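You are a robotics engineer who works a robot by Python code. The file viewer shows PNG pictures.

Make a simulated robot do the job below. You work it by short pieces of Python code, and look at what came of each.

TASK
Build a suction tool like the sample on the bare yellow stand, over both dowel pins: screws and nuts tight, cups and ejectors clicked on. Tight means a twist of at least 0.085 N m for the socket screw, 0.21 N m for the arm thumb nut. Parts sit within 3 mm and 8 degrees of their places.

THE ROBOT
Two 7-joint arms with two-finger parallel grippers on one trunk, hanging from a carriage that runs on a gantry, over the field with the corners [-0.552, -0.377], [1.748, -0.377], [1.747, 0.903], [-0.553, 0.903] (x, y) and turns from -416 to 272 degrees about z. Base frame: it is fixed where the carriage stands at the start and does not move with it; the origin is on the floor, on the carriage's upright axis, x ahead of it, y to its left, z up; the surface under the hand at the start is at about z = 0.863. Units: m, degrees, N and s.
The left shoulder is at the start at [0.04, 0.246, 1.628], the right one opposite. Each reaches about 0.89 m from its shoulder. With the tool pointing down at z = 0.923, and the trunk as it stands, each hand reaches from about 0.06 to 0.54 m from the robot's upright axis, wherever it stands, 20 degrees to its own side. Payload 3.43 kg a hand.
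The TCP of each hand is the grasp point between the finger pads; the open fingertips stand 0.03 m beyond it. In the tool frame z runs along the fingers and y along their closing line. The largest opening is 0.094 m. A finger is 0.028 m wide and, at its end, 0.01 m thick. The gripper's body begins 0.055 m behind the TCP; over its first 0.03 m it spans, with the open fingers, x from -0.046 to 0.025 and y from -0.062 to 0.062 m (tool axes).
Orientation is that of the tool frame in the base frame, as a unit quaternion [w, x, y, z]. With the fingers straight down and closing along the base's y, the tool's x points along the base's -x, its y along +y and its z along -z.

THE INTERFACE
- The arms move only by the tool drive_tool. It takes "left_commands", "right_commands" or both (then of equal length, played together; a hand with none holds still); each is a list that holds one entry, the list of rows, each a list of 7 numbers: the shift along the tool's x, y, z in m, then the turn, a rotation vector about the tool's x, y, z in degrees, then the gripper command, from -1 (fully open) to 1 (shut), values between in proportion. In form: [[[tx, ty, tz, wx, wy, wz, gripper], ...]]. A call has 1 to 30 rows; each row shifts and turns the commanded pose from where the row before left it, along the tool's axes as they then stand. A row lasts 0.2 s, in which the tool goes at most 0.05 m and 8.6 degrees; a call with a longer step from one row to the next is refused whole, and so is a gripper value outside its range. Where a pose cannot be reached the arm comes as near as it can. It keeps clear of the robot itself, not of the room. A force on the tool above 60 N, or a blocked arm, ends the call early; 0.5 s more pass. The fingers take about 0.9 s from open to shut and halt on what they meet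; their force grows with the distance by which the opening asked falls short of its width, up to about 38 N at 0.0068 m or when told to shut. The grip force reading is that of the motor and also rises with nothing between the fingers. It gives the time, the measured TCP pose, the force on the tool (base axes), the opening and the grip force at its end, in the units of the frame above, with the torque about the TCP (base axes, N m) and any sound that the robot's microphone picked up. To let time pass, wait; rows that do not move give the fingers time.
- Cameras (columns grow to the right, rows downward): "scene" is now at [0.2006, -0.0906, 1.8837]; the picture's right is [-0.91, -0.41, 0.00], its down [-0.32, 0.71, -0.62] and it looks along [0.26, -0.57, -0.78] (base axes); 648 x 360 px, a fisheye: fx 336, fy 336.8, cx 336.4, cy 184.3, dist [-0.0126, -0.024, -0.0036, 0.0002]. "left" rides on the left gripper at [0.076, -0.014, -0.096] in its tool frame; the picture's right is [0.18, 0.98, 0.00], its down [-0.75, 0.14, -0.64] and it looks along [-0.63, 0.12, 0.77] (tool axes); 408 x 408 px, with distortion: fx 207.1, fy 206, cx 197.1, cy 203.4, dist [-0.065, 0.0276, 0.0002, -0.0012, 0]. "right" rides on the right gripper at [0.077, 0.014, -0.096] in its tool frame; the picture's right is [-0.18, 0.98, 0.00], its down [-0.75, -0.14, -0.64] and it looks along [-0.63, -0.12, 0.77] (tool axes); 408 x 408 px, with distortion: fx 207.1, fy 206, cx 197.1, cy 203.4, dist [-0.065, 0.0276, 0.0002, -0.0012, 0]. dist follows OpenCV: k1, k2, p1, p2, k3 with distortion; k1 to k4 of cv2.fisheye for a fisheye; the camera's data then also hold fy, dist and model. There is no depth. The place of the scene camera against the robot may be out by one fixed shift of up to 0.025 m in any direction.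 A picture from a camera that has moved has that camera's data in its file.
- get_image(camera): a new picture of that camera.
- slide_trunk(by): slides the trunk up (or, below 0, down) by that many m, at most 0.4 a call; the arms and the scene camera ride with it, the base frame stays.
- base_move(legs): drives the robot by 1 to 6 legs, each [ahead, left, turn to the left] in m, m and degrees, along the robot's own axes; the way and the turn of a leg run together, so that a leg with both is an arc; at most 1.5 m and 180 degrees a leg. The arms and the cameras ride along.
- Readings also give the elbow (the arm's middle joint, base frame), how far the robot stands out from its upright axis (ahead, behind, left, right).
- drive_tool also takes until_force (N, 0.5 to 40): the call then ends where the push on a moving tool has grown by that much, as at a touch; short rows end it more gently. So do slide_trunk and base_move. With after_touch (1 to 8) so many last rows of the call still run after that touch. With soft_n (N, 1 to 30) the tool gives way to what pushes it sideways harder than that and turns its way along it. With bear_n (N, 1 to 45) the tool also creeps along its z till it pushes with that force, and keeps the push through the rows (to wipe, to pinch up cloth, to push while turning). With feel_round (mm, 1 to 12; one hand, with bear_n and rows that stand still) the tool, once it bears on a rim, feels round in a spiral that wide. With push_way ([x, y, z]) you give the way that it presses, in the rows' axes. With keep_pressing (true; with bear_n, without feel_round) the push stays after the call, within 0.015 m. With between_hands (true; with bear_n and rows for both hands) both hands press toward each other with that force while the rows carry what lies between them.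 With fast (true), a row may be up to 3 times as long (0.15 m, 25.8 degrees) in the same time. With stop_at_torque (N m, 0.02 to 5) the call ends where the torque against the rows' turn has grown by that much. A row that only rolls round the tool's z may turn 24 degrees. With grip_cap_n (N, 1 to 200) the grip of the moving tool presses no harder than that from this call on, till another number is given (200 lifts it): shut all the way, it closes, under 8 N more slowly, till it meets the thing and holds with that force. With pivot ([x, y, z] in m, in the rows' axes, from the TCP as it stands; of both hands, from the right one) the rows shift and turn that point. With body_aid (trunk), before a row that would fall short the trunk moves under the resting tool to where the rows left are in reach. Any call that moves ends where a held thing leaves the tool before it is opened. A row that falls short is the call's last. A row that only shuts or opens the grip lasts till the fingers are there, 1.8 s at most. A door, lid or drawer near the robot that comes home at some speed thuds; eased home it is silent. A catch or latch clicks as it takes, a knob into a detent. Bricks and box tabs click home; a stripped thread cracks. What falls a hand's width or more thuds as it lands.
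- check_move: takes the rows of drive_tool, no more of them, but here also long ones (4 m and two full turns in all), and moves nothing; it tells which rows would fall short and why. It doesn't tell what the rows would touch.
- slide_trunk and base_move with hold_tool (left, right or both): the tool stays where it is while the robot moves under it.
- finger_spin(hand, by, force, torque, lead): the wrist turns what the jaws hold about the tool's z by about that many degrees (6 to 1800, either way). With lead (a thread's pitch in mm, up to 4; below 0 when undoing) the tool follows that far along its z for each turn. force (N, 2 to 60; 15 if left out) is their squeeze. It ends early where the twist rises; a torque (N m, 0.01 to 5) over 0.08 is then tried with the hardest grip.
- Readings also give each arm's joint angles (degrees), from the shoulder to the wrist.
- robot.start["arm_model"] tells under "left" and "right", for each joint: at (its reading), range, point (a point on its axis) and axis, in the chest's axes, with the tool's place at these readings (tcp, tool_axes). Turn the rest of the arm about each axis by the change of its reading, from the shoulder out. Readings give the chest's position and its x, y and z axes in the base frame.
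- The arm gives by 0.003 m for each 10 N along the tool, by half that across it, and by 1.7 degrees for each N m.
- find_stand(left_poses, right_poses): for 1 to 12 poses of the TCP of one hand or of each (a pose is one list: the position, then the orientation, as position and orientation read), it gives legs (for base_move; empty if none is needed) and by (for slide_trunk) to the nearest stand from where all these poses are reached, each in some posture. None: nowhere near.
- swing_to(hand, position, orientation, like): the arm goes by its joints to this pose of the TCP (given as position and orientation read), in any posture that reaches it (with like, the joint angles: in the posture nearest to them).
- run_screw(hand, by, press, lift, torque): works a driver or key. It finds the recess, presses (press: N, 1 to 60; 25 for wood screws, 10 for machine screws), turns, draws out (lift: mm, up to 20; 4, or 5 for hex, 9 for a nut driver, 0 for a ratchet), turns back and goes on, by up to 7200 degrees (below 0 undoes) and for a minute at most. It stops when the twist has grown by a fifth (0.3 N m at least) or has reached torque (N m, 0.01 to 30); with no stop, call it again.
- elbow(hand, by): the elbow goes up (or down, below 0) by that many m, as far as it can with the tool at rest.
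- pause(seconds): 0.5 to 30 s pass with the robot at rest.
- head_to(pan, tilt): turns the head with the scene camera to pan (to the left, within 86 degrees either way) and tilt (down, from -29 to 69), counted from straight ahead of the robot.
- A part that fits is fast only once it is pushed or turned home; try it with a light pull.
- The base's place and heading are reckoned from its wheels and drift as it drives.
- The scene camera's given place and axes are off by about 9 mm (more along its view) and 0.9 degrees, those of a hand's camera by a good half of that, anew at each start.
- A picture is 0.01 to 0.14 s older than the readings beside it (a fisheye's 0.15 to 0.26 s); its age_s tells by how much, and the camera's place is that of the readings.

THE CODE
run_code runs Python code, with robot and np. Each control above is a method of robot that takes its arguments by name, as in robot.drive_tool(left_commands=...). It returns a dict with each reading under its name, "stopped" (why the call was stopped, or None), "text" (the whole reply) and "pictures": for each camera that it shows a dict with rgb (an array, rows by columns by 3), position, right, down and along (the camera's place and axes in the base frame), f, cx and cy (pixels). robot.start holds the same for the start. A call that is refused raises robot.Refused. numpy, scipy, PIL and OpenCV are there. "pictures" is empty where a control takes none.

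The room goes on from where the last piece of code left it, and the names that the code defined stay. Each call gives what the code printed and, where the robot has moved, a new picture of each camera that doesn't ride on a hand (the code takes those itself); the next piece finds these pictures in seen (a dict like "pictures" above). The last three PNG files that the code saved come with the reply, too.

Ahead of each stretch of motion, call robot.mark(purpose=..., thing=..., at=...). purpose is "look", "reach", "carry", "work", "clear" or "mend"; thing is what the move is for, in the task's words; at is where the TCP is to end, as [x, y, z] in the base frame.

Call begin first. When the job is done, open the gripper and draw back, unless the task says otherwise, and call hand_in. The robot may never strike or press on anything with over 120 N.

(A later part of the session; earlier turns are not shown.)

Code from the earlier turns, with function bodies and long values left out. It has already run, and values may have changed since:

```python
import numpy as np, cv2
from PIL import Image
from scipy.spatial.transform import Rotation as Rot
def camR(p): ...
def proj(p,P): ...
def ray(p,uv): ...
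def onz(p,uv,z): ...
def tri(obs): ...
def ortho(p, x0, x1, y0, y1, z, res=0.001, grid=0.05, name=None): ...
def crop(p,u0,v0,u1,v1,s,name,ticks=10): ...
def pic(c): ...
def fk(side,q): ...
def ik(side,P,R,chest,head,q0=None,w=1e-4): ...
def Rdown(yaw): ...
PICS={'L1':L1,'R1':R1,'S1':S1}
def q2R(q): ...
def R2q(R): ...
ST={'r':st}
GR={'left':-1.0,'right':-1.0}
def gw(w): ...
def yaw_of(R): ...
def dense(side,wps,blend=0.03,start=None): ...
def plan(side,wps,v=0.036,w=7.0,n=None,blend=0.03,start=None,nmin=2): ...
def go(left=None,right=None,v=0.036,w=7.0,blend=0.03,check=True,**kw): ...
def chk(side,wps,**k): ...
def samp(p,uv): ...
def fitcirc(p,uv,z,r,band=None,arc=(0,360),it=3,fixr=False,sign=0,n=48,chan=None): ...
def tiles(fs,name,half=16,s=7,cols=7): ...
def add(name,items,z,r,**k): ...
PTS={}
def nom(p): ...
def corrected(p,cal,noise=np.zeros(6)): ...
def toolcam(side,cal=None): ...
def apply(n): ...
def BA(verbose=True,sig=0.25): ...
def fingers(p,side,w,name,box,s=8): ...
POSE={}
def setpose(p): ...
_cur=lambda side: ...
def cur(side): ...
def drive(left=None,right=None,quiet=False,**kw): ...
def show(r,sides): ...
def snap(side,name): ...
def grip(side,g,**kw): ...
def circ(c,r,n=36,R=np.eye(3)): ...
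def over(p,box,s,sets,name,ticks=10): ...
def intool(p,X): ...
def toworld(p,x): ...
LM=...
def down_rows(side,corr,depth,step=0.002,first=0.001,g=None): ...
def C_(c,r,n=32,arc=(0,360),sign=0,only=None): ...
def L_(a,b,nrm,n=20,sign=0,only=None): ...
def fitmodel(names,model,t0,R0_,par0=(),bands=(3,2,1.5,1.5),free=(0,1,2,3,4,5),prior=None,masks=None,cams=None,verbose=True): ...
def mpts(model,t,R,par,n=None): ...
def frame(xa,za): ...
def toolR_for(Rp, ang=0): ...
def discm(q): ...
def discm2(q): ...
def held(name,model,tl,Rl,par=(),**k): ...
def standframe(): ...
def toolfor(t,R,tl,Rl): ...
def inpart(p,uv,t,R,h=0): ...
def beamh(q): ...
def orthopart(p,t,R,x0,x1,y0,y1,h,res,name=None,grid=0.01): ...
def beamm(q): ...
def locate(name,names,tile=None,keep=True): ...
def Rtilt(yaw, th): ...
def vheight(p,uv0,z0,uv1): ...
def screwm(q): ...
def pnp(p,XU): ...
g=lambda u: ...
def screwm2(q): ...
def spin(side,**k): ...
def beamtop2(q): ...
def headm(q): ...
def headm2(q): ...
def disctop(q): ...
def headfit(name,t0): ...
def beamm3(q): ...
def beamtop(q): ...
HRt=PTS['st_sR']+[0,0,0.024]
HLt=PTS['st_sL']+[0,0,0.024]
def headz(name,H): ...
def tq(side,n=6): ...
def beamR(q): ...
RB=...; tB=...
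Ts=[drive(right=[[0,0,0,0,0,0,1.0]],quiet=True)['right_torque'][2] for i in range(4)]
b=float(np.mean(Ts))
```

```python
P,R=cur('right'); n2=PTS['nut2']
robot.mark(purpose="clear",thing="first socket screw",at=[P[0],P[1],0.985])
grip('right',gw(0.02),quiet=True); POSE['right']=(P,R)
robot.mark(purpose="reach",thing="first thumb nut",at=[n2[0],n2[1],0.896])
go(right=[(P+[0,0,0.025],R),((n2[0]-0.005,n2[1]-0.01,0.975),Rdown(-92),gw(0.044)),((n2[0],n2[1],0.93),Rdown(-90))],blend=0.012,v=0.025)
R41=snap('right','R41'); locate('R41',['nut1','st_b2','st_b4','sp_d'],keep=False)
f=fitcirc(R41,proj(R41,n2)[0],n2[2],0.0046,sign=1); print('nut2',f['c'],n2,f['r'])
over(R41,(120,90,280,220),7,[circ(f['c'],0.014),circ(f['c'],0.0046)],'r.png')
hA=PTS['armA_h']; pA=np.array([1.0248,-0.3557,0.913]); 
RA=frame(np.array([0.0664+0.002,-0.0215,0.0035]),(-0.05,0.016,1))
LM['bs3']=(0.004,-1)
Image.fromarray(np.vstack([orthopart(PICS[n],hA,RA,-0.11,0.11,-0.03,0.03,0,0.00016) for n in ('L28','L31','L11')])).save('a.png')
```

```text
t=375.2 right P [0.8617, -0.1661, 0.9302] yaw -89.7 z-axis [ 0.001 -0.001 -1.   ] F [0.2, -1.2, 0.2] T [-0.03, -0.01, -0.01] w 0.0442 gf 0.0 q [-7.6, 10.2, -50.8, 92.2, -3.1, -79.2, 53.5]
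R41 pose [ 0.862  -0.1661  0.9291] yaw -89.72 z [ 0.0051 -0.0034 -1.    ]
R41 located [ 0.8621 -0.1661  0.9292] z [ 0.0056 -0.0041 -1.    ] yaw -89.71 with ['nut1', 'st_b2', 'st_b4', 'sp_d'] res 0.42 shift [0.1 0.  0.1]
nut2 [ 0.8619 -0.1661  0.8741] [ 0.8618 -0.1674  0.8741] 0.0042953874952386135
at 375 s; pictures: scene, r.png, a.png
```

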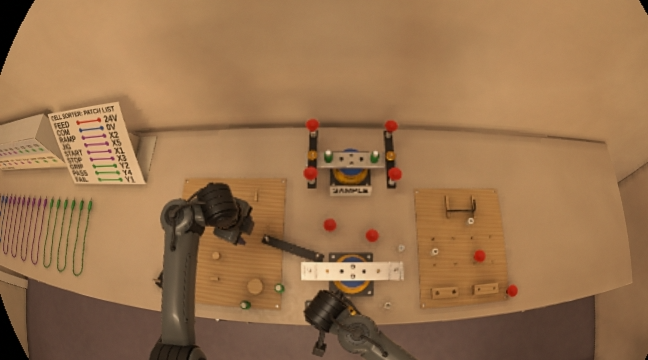

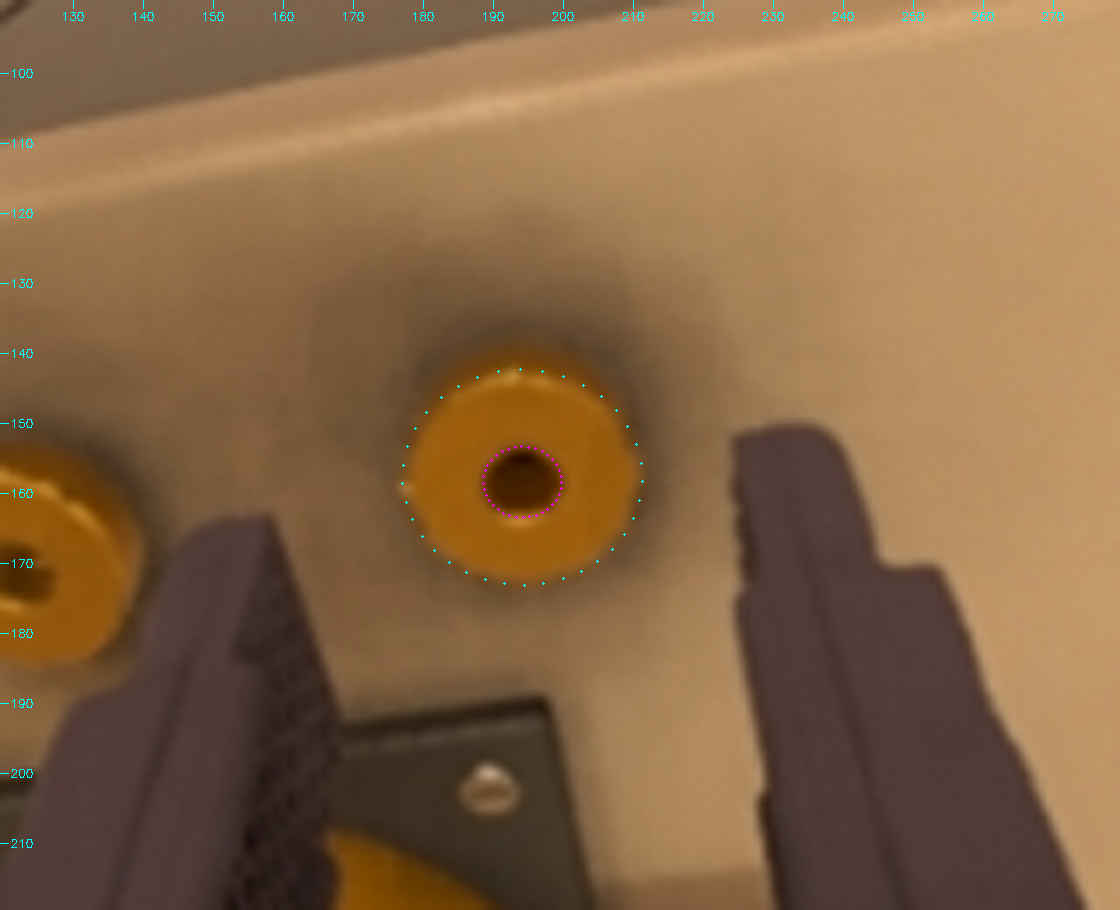

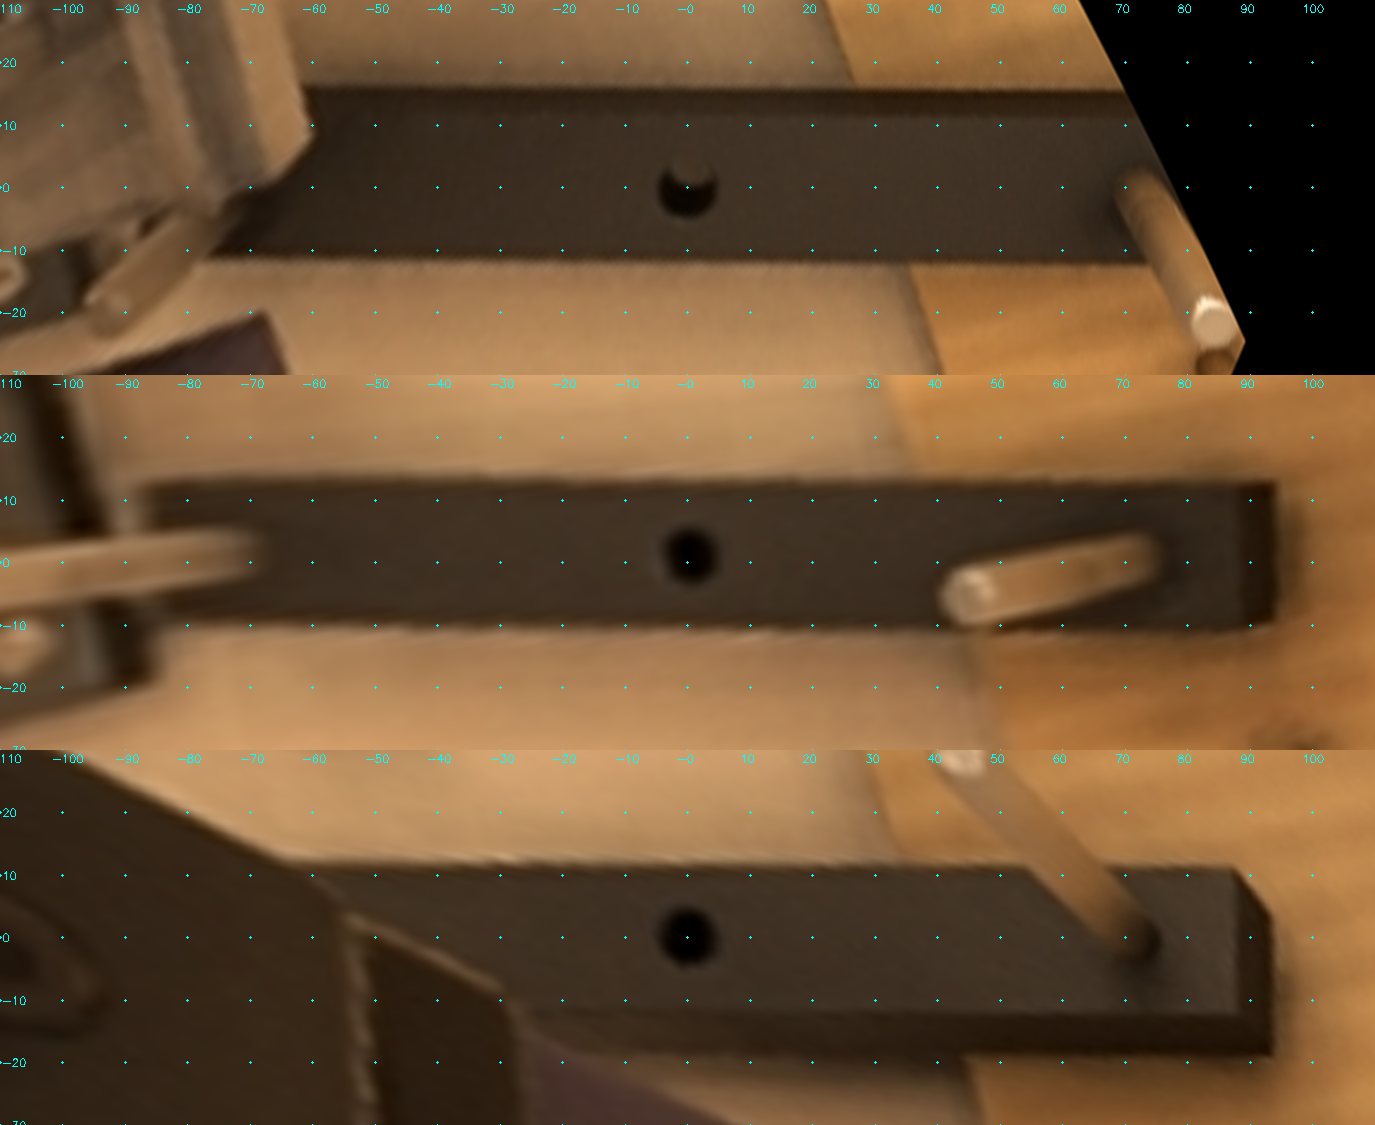

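```python
def armm(q): return [C_((0,0,0),0.0045,24,sign=1,only=('L11','L31')),C_((0,0,0),0.0045,16,(180,360),sign=1,only=('L28',)),L_((-0.055,-q[0],0),(0.065,-q[0],0),(0,-1,0),30,1,('L28','L31')),L_((-0.055,q[0],0),(0.05,q[0],0),(0,1,0),30,1,('L11','L31')),L_((-0.055,q[0],-q[1]),(0.06,q[0],-q[1]),(0,1,0),30,1,('L28',)),L_((-0.02,-q[0],-q[1]),(0.08,-q[0],-q[1]),(0,-1,0),30,1,('L11',))]
locate('L31',['armA_h'],keep=False)
tA,RA,qA=fitmodel(['L28','L31','L11'],armm,hA,RA,(0.012,0.012),bands=(2,1.5,1.2),prior=lambda t,R,q:np.array([(R[2,1]-0)/0.003]))
c=fitcirc(R41,proj(R41,n2)[0],0.8728,0.0046,sign=1)['c']; print(c)
go(right=[((c[0],c[1],0.915),Rdown(-90)),((c[0],c[1],0.8965),Rdown(-90))],v=0.014,quiet=True)
grip('right',1.0)
R42=snap('right','R42'); locate('R42',['nut1','st_b2','sp_d'],keep=False)
f=fitcirc(R42,proj(R42,c)[0],0.8728,0.0046,sign=1); nl=intool(R42,f['c']); print('nut in tool',nl*1000,f['r'])
over(R42,(140,130,250,220),9,[circ(f['c'],0.014),circ(f['c'],0.0046)],'r.png')
P,R=cur('right'); Rg=toolR_for(RA,-90); n_=RA[:,2]; print(yaw_of(Rg))
robot.mark(purpose="reach",thing="first arm (left hand); thumb nut held ready (right hand)",at=list(map(float,tA+n_*0.025)))
go(right=[(P+[0,0,0.06],R),((0.70,-0.19,1.0),Rdown(-90))],left=[((1.02,-0.35,1.0),Rg),(tA+n_*0.11,Rg),(tA+n_*0.075,Rg)],blend=0.03,v=0.026)
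L32=snap('left','L32'); locate('L32',['armA_h','cup900','st_b3'],keep=False)
over(L32,(60,0,340,260),5,[tA+np.linspace([-0.088,s,0],[0.088,s,0],50)@RA.T for s in (qA[0],-qA[0])]+[circ(tA,0.0045)],'l.png',20);
```

```text
no landmarks
fit t [ 0.9585 -0.3342  0.8747] x-axis [ 0.9505 -0.3061  0.0533] z-axis [-0.0506  0.0167  0.9986] ang -17.85 par [0.0117 0.0124] rms 0.40 sd [0.09 0.04 0.11 1.18 1.83 0.99 0.08 0.31]
[ 0.8618 -0.1667  0.8728]
t=377.6 right P [0.8605, -0.1692, 0.896] yaw -89.8 z-axis [-0.004  0.007 -1.   ] F [-0.3, 0.4, -0.6] T [0.0, 0.0, 0.0] w 0.0264 gf 37.4 q [-6.1, 8.6, -51.1, 84.7, -2.8, -74.6, 53.2]
R42 pose [ 0.8607 -0.167   0.8953] yaw -89.83 z [-0.0055  0.0086 -0.9999]
R42 located [ 0.8615 -0.1674  0.8951] z [-0.0051  0.0085 -1.    ] yaw -89.81 with ['nut1'] res 0.04 shift [ 0.7 -0.4 -0.2]
nut in tool [ 1.1611  0.3336 22.3066] 0.004336004082115369
-197.85417174789637
t=380.2 left P [0.9559, -0.334, 0.9499] yaw -198.1 z-axis [ 0.051 -0.02  -0.998] F [0.4, 0.4, -0.4] T [0.02, 0.0, -0.01] w 0.0441 gf 0.0 q [10.0, 7.3, -29.6, 77.1, -48.9, -79.2, -30.5]
t=380.2 right P [0.6998, -0.1892, 1.0039] yaw -90.2 z-axis [-0.    -0.003 -1.   ] F [0.0, 0.2, -0.3] T [0.0, -0.01, 0.0] w 0.0264 gf 37.9 q [-26.5, 8.1, -14.4, 115.3, -13.6, -87.6, 29.4]
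L32 pose [ 0.9553 -0.334   0.9514] yaw -198.13 z [ 0.0509 -0.0196 -0.9985]
L32 located [ 0.9562 -0.3343  0.9515] z [ 0.0511 -0.0197 -0.9985] yaw -198.12 with ['armA_h', 'st_b3'] res 0.11 shift [ 0.9 -0.3  0.1]
at 380 s; pictures: scene, r.png, l.png
```

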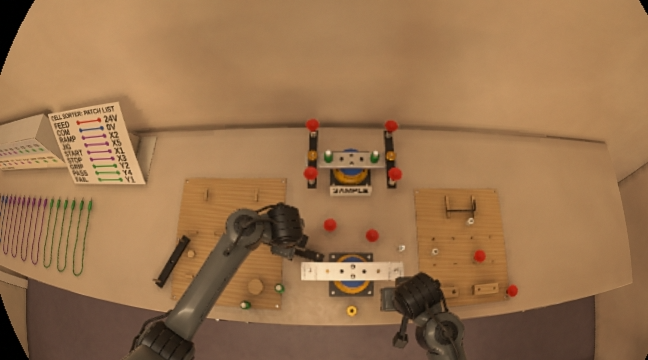

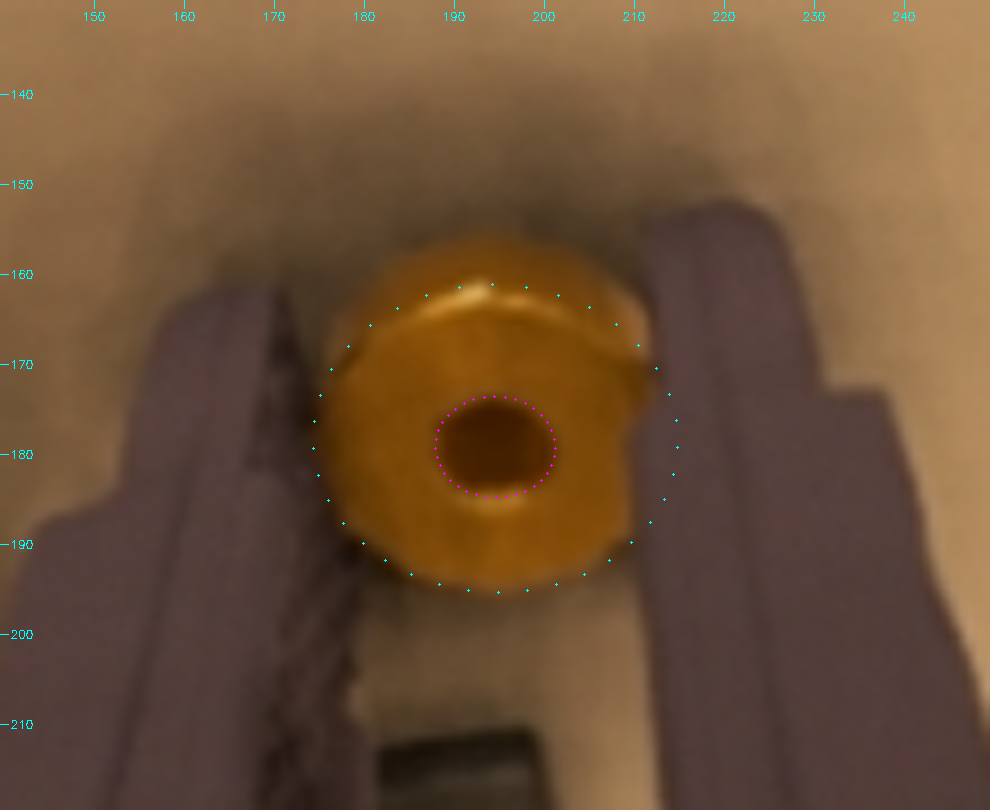

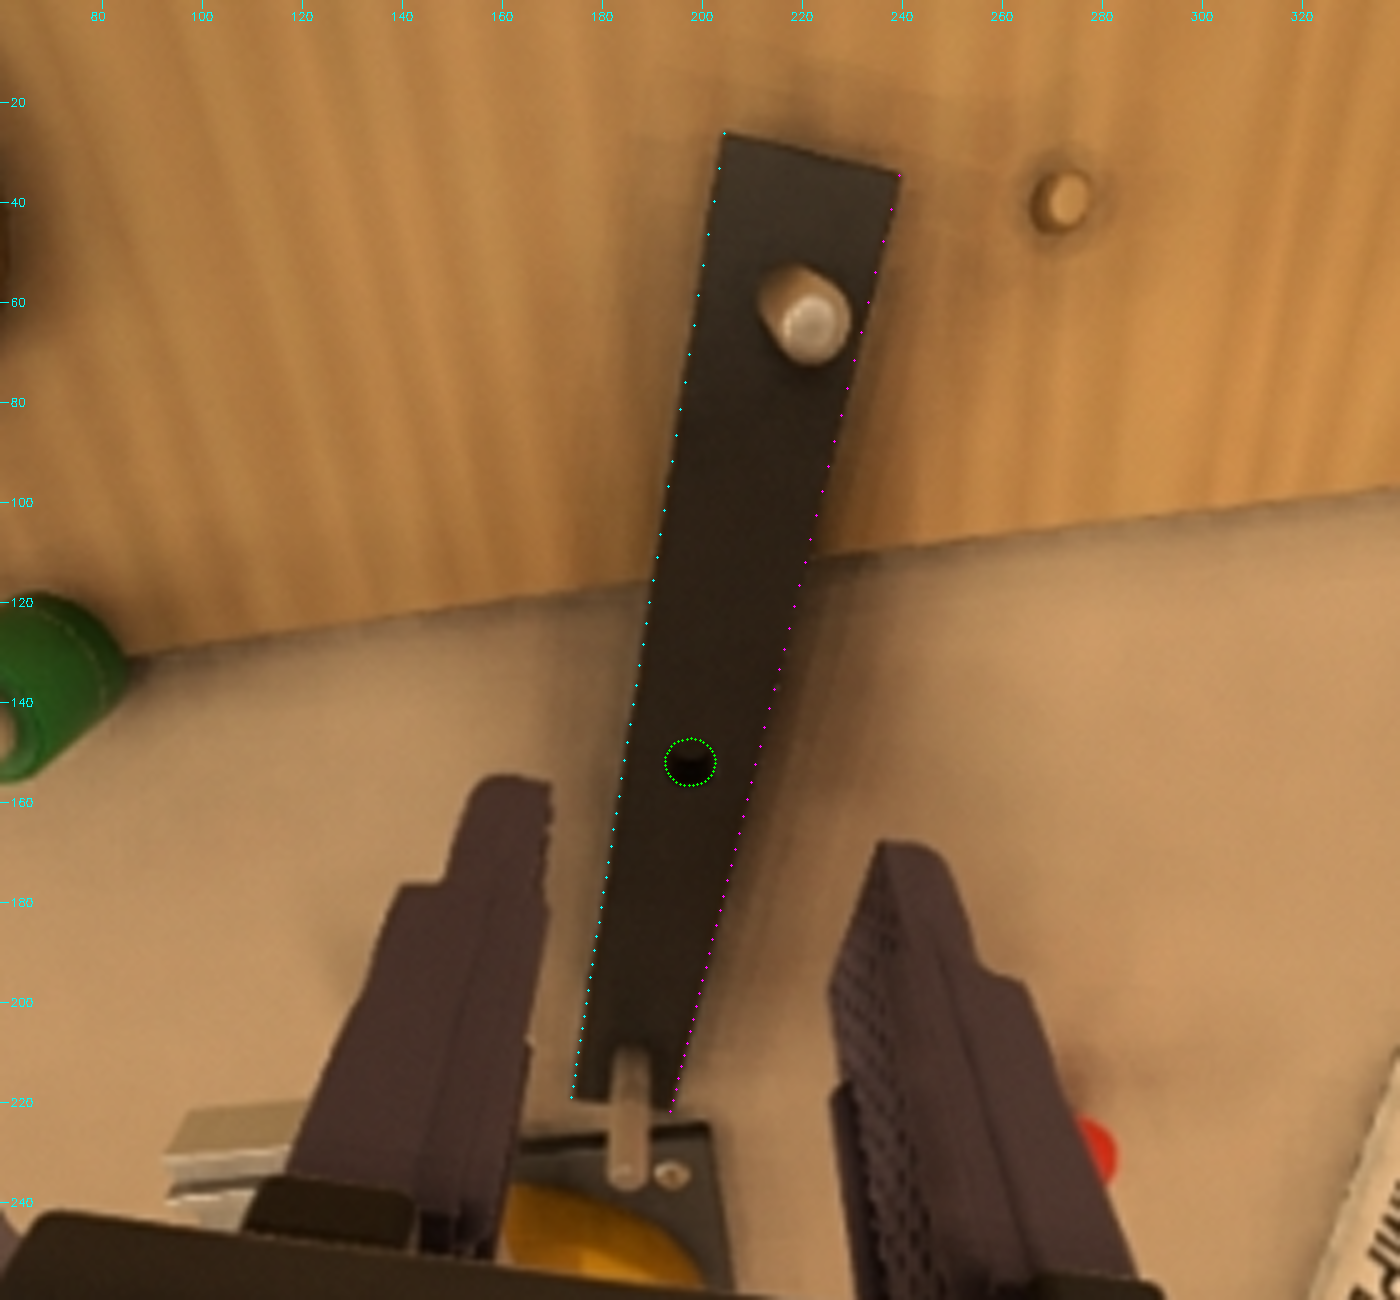

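```python
Pg=tA+n_*0.025
go(left=[(Pg+n_*0.025,Rg,gw(0.04)),(Pg,Rg)],v=0.014,blend=0.01,quiet=True)
L33=snap('left','L33')
def armh(q): return [C_((0,0,0),0.0045,20,(90,270),sign=1),L_((0.02,-0.0117,0),(0.085,-0.0117,0),(0,-1,0),30,1),L_((0.02,0.0117,0),(0.085,0.0117,0),(0,1,0),30,1),L_((0.088,-0.01,0),(0.088,0.01,0),(1,0,0),10,1),L_((-0.06,-0.0117,0),(-0.03,-0.0117,0),(0,-1,0),10,1),L_((-0.06,0.0117,0),(-0.03,0.0117,0),(0,1,0),10,1)]
al,aR,_=held('L33',armh,intool(L33,tA),L33['TR'].T@RA,(),free=(0,1,5))
over(L33,(100,0,300,260),5,mpts(armh,toworld(L33,al),L33['TR']@aR,()),'l.png')
def studs(n,s,box):
    c=tB+RB@[s*0.108,0,0]
    return over(PICS[n],box,10,[circ(c,0.0037,16),circ(c+[0,0,0.026],0.003,16)]+[tB+np.linspace([s*x,-0.023,0.004],[s*x,0.023,0.004],12)@RB.T for x in (0.0955,0.1205)],None)
def boxat(n,X,h=35,w=45):
    u,v=proj(PICS[n],X)[0]; u=int(np.clip(u,w,408-w)); v=int(np.clip(v,h,408-h)); return (u-w,v-h,u+w,v+h)
Image.fromarray(np.hstack([studs('R39',1,boxat('R39',tB+[0.108,0,0.012],45,40)),studs('R38',-1,boxat('R38',tB+[-0.108,0,0.012],45,40))])).save('s.png')
```

```text
L33 pose [ 0.9552 -0.3322  0.8981] yaw -197.57 z [ 0.0528 -0.0164 -0.9985]
L33 in tool [ 1.4   0.77 23.55] z [ 0.002 -0.001 -1.   ] x [1.     0.0058 0.002 ] par [] | world [ 0.9576 -0.3338  0.8747] z [-0.0506  0.0168  0.9986] ang -17.90
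at 382 s; pictures: scene, l.png, s.png
```

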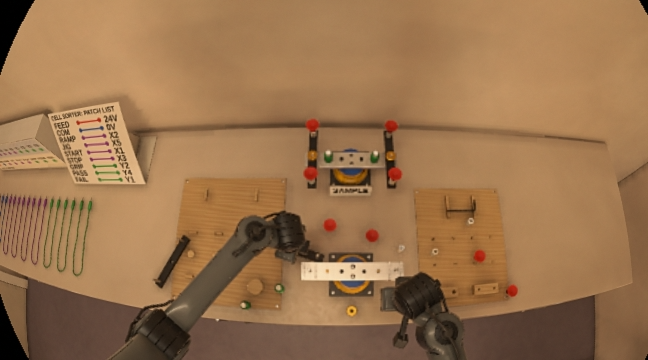

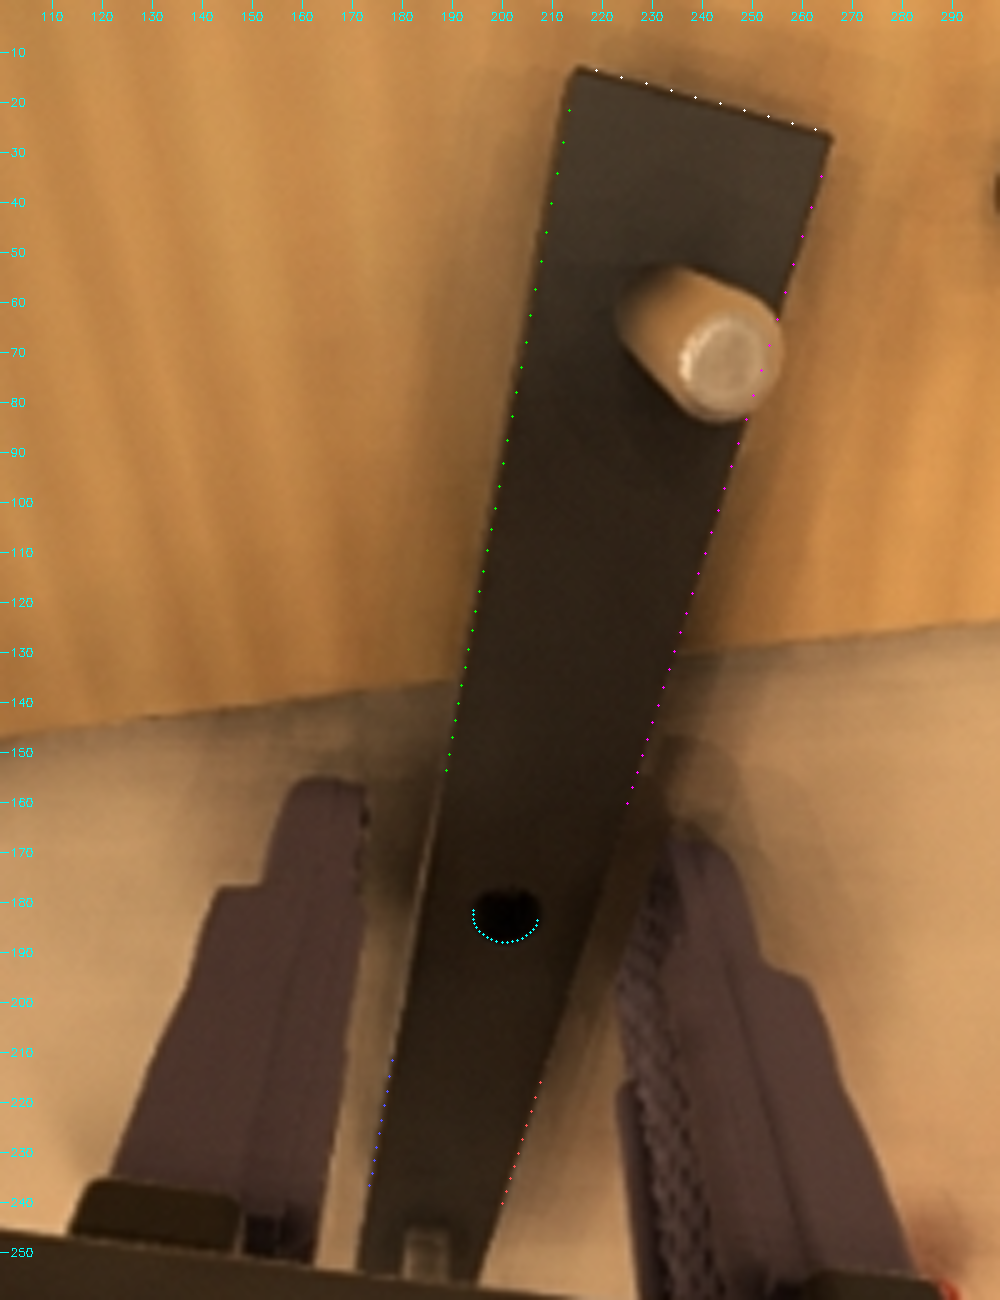

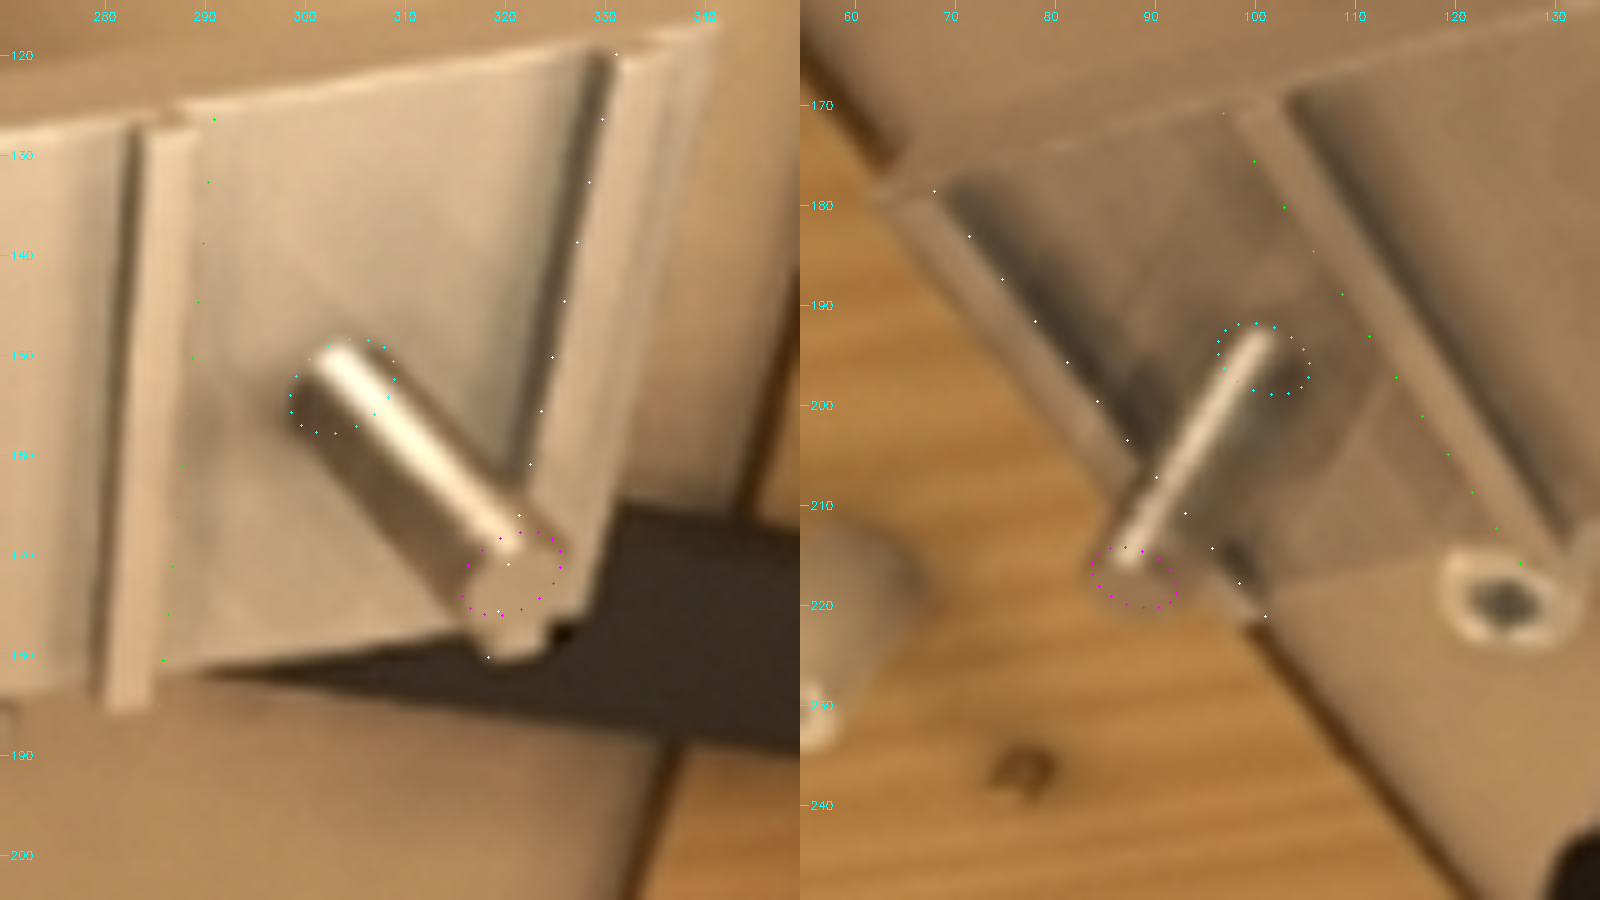

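```python
P,R=cur('left')
drive(left=[[0,0,-0.0012,0,0,0,GR['left']],[0,0,0,0,0,0,1.0]])
L34=snap('left','L34')
al=np.array([al[0],0,al[2]+0.0012]); aR=frame((1,0,0),(0.002,0,-1))
al,aR,_=held('L34',armh,al,aR,(),free=(0,1,5))
STUD={s:tB+RB@[s*0.108,0,0] for s in (1,-1)}
Rarm=RB@Rot.from_euler('z',90,degrees=True).as_matrix()
Pt,Rt=toolfor(STUD[1]+[0,0,0.026+0.005+0.012],Rarm,al,aR); print(Pt,yaw_of(Rt))
P,R=cur('left')
robot.mark(purpose="carry",thing="first arm",at=list(map(float,Pt)))
go(left=[(P+[0,-0.006,0.02],R),(P+[0,-0.014,0.112],Rdown(-195)),(Pt+[0.005,-0.01,0.012],Rt),(Pt,Rt)],blend=0.012,w=8,v=0.03)
L35=snap('left','L35'); locate('L35',['st_b2','st_b4','nut1','sp_d'],'t.png',keep=False)
over(L35,(0,0,408,300),3.5,mpts(armh,toworld(L35,al),L35['TR']@aR,())+[circ(HLt+[0,0,0.0055],0.0046),circ(HRt+[0,0,0.0055],0.0046)],'l.png',20);
```

```text
t=382.5 left P [0.9561, -0.3336, 0.8995] yaw -197.5 z-axis [ 0.052 -0.018 -0.998] F [-0.2, 0.0, 0.4] T [0.02, 0.01, -0.01] w 0.0236 gf 37.5 q [14.2, 9.5, -39.5, 66.8, -39.3, -68.7, -32.0]
L34 pose [ 0.9552 -0.3327  0.8996] yaw -197.47 z [ 0.0508 -0.0172 -0.9986]
L34 in tool [ 1.17  0.18 24.74] z [ 0.002   0.0001 -1.    ] x [ 1.     -0.0021  0.002 ] par [] | world [ 0.9575 -0.3336  0.8749] z [-0.049   0.0165  0.9987] ang -17.34
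[ 0.906  -0.2679  1.0001] -90.24845112821694
t=386.8 left P [0.9081, -0.268, 0.9991] yaw -90.5 z-axis [-0.003  0.003 -1.   ] F [0.4, -0.7, -1.4] T [-0.02, 0.01, 0.03] w 0.0236 gf 37.8 q [-5.4, 2.9, -32.2, 97.3, -10.2, -91.2, 42.9]
L35 pose [ 0.9079 -0.2684  0.9997] yaw -90.55 z [-0.0014  0.0048 -1.    ]
L35 located [ 0.907  -0.2682  0.9998] z [-0.0023  0.0049 -1.    ] yaw -90.54 with ['st_b2', 'st_b4'] res 0.06 shift [-0.9  0.1  0.1]
at 387 s; pictures: scene, t.png, l.png
```

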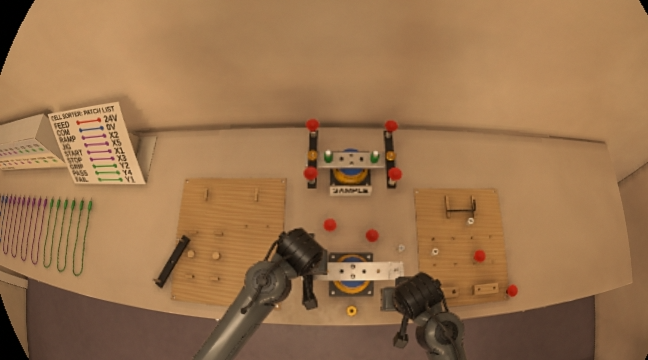

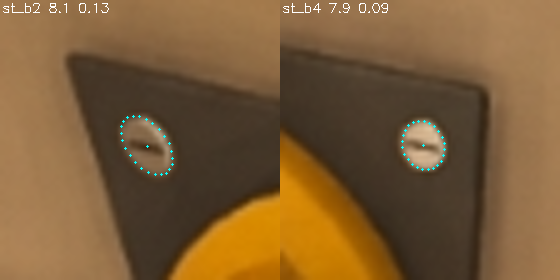

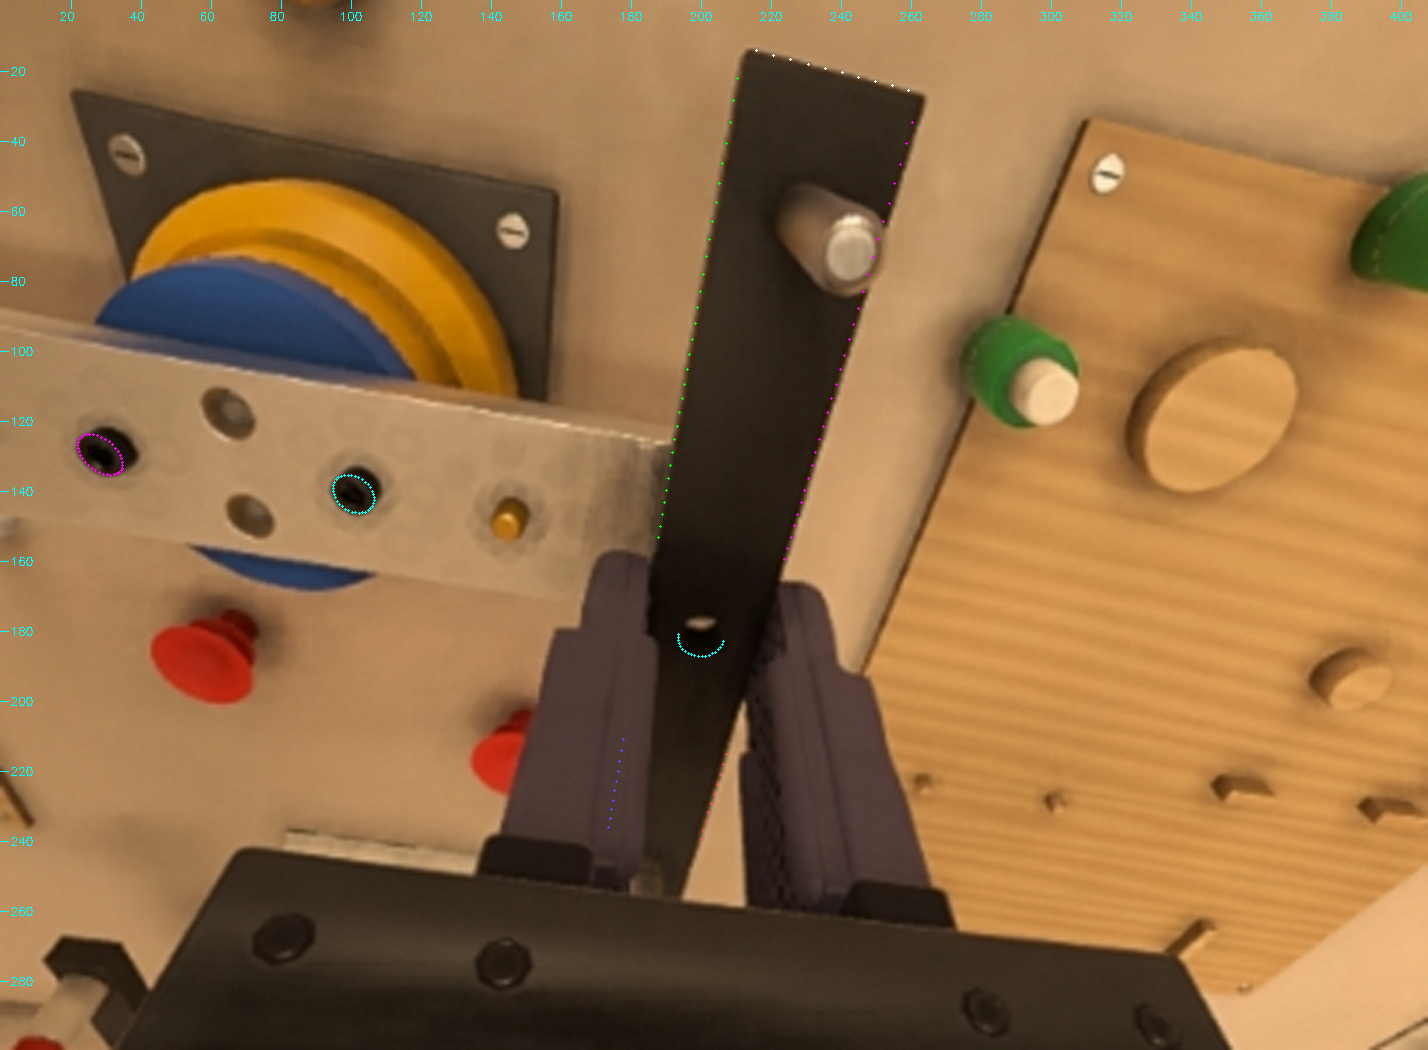

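```python
import inspect
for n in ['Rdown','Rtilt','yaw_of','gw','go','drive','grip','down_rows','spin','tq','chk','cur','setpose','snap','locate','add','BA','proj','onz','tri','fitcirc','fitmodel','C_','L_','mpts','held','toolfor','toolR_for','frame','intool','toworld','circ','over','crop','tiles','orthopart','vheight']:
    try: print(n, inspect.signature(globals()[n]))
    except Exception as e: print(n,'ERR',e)
print(cur('left'),cur('right'),GR)
print(STUD,al,aR,Rarm)
p=PICS['L35']
print(p.keys())
try:
    print(toworld(p,al)-STUD[1])
except Exception as e: print(e)
print(LM)
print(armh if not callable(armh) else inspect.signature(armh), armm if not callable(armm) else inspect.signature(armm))
```

```text
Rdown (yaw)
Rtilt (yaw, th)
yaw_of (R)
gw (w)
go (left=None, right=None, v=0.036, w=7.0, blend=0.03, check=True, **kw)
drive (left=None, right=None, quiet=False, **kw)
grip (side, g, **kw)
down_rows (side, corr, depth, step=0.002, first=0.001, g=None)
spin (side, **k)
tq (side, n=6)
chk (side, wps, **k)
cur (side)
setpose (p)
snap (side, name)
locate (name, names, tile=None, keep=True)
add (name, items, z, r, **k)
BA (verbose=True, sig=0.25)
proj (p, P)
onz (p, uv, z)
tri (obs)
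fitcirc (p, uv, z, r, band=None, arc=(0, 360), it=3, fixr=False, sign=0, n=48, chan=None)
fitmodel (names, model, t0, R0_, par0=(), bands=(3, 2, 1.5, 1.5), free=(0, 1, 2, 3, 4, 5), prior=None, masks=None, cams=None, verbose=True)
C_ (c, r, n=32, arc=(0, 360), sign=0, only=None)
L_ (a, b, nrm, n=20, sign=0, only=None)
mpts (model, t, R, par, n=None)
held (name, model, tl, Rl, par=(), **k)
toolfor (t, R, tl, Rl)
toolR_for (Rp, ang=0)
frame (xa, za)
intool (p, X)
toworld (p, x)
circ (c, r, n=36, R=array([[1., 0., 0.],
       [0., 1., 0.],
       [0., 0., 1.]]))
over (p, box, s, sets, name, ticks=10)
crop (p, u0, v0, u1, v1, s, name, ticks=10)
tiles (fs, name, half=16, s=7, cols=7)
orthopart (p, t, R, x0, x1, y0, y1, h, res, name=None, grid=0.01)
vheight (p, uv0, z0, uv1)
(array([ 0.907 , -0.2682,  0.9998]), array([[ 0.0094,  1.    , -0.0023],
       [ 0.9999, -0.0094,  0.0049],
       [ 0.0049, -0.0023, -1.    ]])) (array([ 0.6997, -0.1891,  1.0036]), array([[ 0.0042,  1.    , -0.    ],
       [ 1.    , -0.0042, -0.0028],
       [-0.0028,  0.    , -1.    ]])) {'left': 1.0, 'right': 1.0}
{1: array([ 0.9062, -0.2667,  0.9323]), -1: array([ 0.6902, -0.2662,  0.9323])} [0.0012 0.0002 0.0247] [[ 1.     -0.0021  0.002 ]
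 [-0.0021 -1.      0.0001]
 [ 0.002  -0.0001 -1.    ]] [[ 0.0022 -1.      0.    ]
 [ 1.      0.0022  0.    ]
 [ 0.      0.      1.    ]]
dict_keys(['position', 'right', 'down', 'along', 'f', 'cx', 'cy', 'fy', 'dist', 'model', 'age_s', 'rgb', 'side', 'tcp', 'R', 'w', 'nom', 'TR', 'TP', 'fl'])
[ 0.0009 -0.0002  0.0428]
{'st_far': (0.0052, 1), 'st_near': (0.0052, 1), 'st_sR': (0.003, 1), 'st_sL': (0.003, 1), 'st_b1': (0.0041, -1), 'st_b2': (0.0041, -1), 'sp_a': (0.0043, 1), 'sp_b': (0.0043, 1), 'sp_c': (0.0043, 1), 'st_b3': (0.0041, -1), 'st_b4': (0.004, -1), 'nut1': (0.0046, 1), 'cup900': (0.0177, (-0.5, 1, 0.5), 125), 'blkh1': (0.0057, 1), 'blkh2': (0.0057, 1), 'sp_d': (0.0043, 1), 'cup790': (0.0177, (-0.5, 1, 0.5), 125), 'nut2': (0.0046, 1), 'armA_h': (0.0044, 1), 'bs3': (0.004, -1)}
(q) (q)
at 387 s; pictures: none, as the robot has not moved
```

View /tmp

```text
4.0K	/tmp
```

```python
import os
print(os.getcwd())
from PIL import Image
p=PICS['L35']
Image.fromarray(p['rgb']).resize((1020,1020),Image.LANCZOS).save('a.png')
print(p['tcp'],p['TP'],yaw_of(p['TR']),yaw_of(p['R']))
Ra=p['TR']@aR
print(Ra)
import dis
print(down_rows('left',np.array([-0.0009,0.0002]),0.01))
print(ST['r'].keys())
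print(ST['r']['text'])
```

```text
/workdir/runs/start0
[ 0.9081 -0.268   0.9991] [ 0.907  -0.2682  0.9998] -90.53717854095548 -90.48601208085692
[[ 0.0073 -1.      0.0024]
 [ 1.      0.0073 -0.0029]
 [ 0.0029  0.0024  1.    ]]
[[0.0001866406920881491, -0.0008994917153706906, 0.00100303534635443, 0.0, 0.0, 0.0, 1.0], [-8.820026436100102e-06, 4.214406835421895e-06, 0.0017999734570011566, 0.0, 0.0, 0.0, 1.0], [-8.820026436100102e-06, 4.214406835421895e-06, 0.0017999734570011566, 0.0, 0.0, 0.0, 1.0], [-8.820026436100102e-06, 4.214406835421895e-06, 0.0017999734570011566, 0.0, 0.0, 0.0, 1.0], [-8.820026436100102e-06, 4.214406835421895e-06, 0.0017999734570011566, 0.0, 0.0, 0.0, 1.0], [-8.820026436100102e-06, 4.214406835421895e-06, 0.0017999734570011566, 0.0, 0.0, 0.0, 1.0]]
dict_keys(['stopped', 'text', 'time_s', 'left_position', 'left_orientation', 'left_wrist_force', 'left_torque', 'left_grip_width', 'left_finger_force', 'left_joint angles', 'left_elbow', 'right_position', 'right_orientation', 'right_wrist_force', 'right_torque', 'right_grip_width', 'right_finger_force', 'right_joint angles', 'right_elbow', "left joints allow a turn about the tool's z of", 'trunk travel left (down, up)', 'robot x, y, heading', 'stands out', 'chest position', 'chest axes', 'head pan, tilt', 'pictures'])
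time_s: 386.8
left_position: [0.9081, -0.268, 0.9991]
left_orientation: [-0.002, 0.71, 0.704, 0.0]
left_wrist_force: [0.4, -0.7, -1.4]
left_torque: [-0.02, 0.01, 0.03]
left_grip_width: 0.0236
left_finger_force: 37.8
left_joint angles: [-5.4, 2.9, -32.2, 97.3, -10.2, -91.2, 42.9]
left_elbow: [1.1179, 0.0236, 1.2107]
right_position: [0.6997, -0.1891, 1.0036]
right_orientation: [0.001, 0.709, 0.706, -0.001]
right_wrist_force: [0.3, -0.3, -1.0]
right_torque: [-0.02, 0.03, -0.02]
right_grip_width: 0.0264
right_finger_force: 37.8
right_joint angles: [-26.5, 8.0, -14.4, 115.2, -13.6, -87.5, 29.4]
right_elbow: [0.5862, 0.15, 1.2403]
left joints allow a turn about the tool's z of: [270.0, -200.0]
trunk travel left (down, up): [-0.706, 0.075]
robot x, y, heading: [0.8702, 0.061, -90.8]
stands out: [0.386, 0.154, 0.317, 0.348]
chest position: [0.8712, 0.0634, 1.5529]
chest axes: [[-0.0153, -0.9999, -0.0001], [0.9999, -0.0153, 0.0001], [-0.0001, -0.0001, 1.0]]
head pan, tilt: [-0.1, 68.7]
at 387 s; pictures: a.png
```

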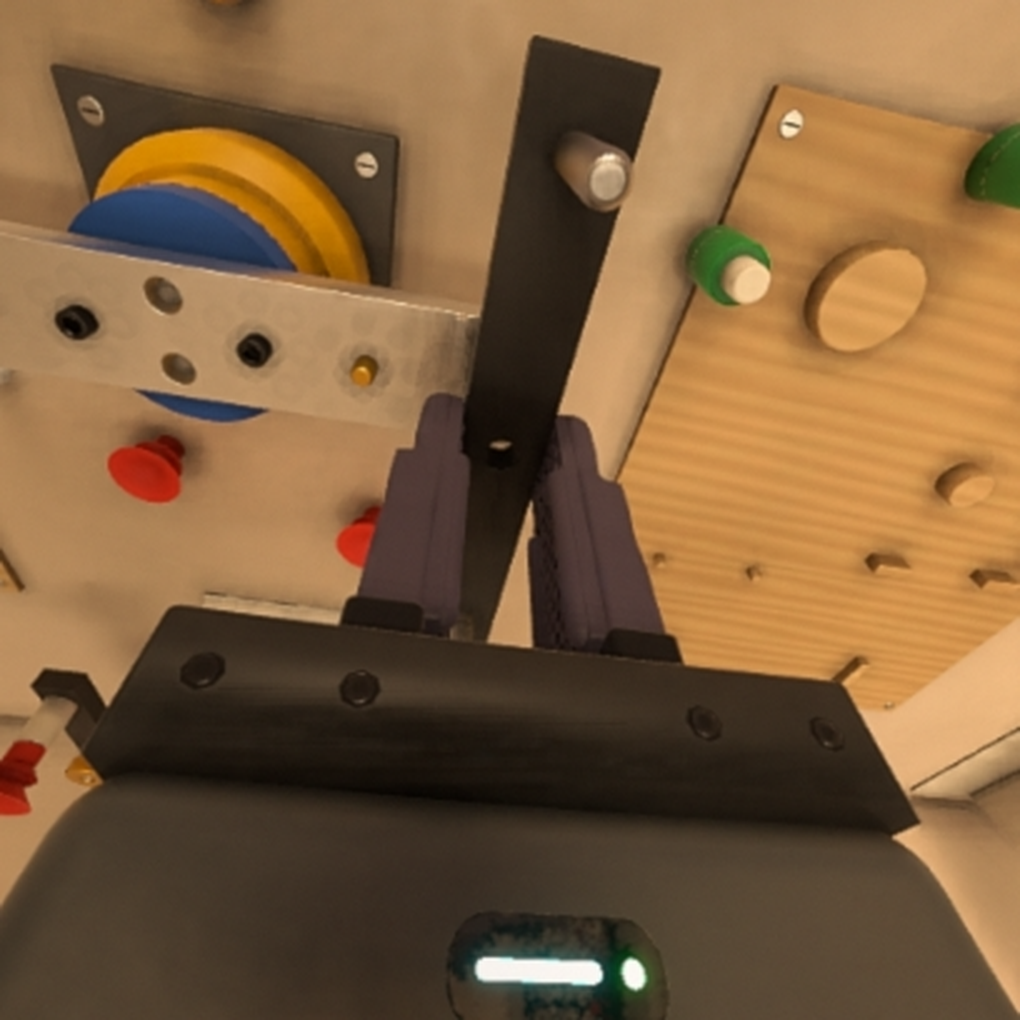

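```python
e=toworld(PICS['L35'],al)-STUD[1]
robot.mark(purpose='carry',thing='arm onto the beam stud',at=[0.9062,-0.268,0.969])
rows=down_rows('left',-e[:2],0.034,step=0.0025)
rows[0][5]=-0.3
r=drive(left=rows,until_force=8)
print(r['text'])
p=snap('left','L36')
Image.fromarray(p['rgb']).resize((1020,1020),Image.LANCZOS).save('a.png')
```

```text
t=390.5 left P [0.905, -0.269, 0.9685] yaw -90.0 z-axis [-0.007  0.004 -1.   ] F [-0.7, -0.2, 0.3] T [0.03, -0.05, 0.01] w 0.0236 gf 37.9 q [-4.3, 3.2, -33.4, 91.6, -9.2, -86.3, 43.6]
  stopped: stopped in row 15 (left hand): the force on the tool changed by as much as was asked; the commanded pose now lies on the row's line, as far along as the tool got | ["stopped in row 15 (left hand): the force on the tool changed by as much as was asked; the commanded pose now lies on the row's line, as far along as the tool got"]
time_s: 390.5
left_position: [0.905, -0.269, 0.9685]
left_orientation: [-0.004, 0.707, 0.707, -0.001]
left_wrist_force: [-0.7, -0.2, 0.3]
left_torque: [0.03, -0.05, 0.01]
left_grip_width: 0.0236
left_finger_force: 37.9
left_joint angles: [-4.3, 3.2, -33.4, 91.6, -9.2, -86.3, 43.6]
left_elbow: [1.1209, 0.0193, 1.2119]
right_position: [0.6997, -0.1892, 1.0036]
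right_orientation: [0.001, 0.709, 0.706, -0.001]
right_wrist_force: [0.5, -0.2, 0.0]
right_torque: [-0.01, 0.01, -0.02]
right_grip_width: 0.0264
right_finger_force: 38.5
right_joint angles: [-26.5, 8.0, -14.4, 115.2, -13.6, -87.5, 29.4]
right_elbow: [0.5862, 0.15, 1.2403]
left joints allow a turn about the tool's z of: [350.0, -160.0]
trunk travel left (down, up): [-0.707, 0.074]
robot x, y, heading: [0.8702, 0.061, -90.8]
stands out: [0.387, 0.154, 0.318, 0.348]
chest position: [0.8712, 0.0633, 1.5529]
chest axes: [[-0.0154, -0.9999, 0.0], [0.9999, -0.0154, 0.0001], [-0.0001, 0.0, 1.0]]
head pan, tilt: [-0.1, 68.7]
stopped in row 15 (left hand): the force on the tool changed by as much as was asked; the commanded pose now lies on the row's line, as far along as the tool got
L36 pose [ 0.9043 -0.2686  0.9693] yaw -90.11 z [-0.0034  0.0056 -1.    ]
at 391 s; pictures: scene, a.png
```

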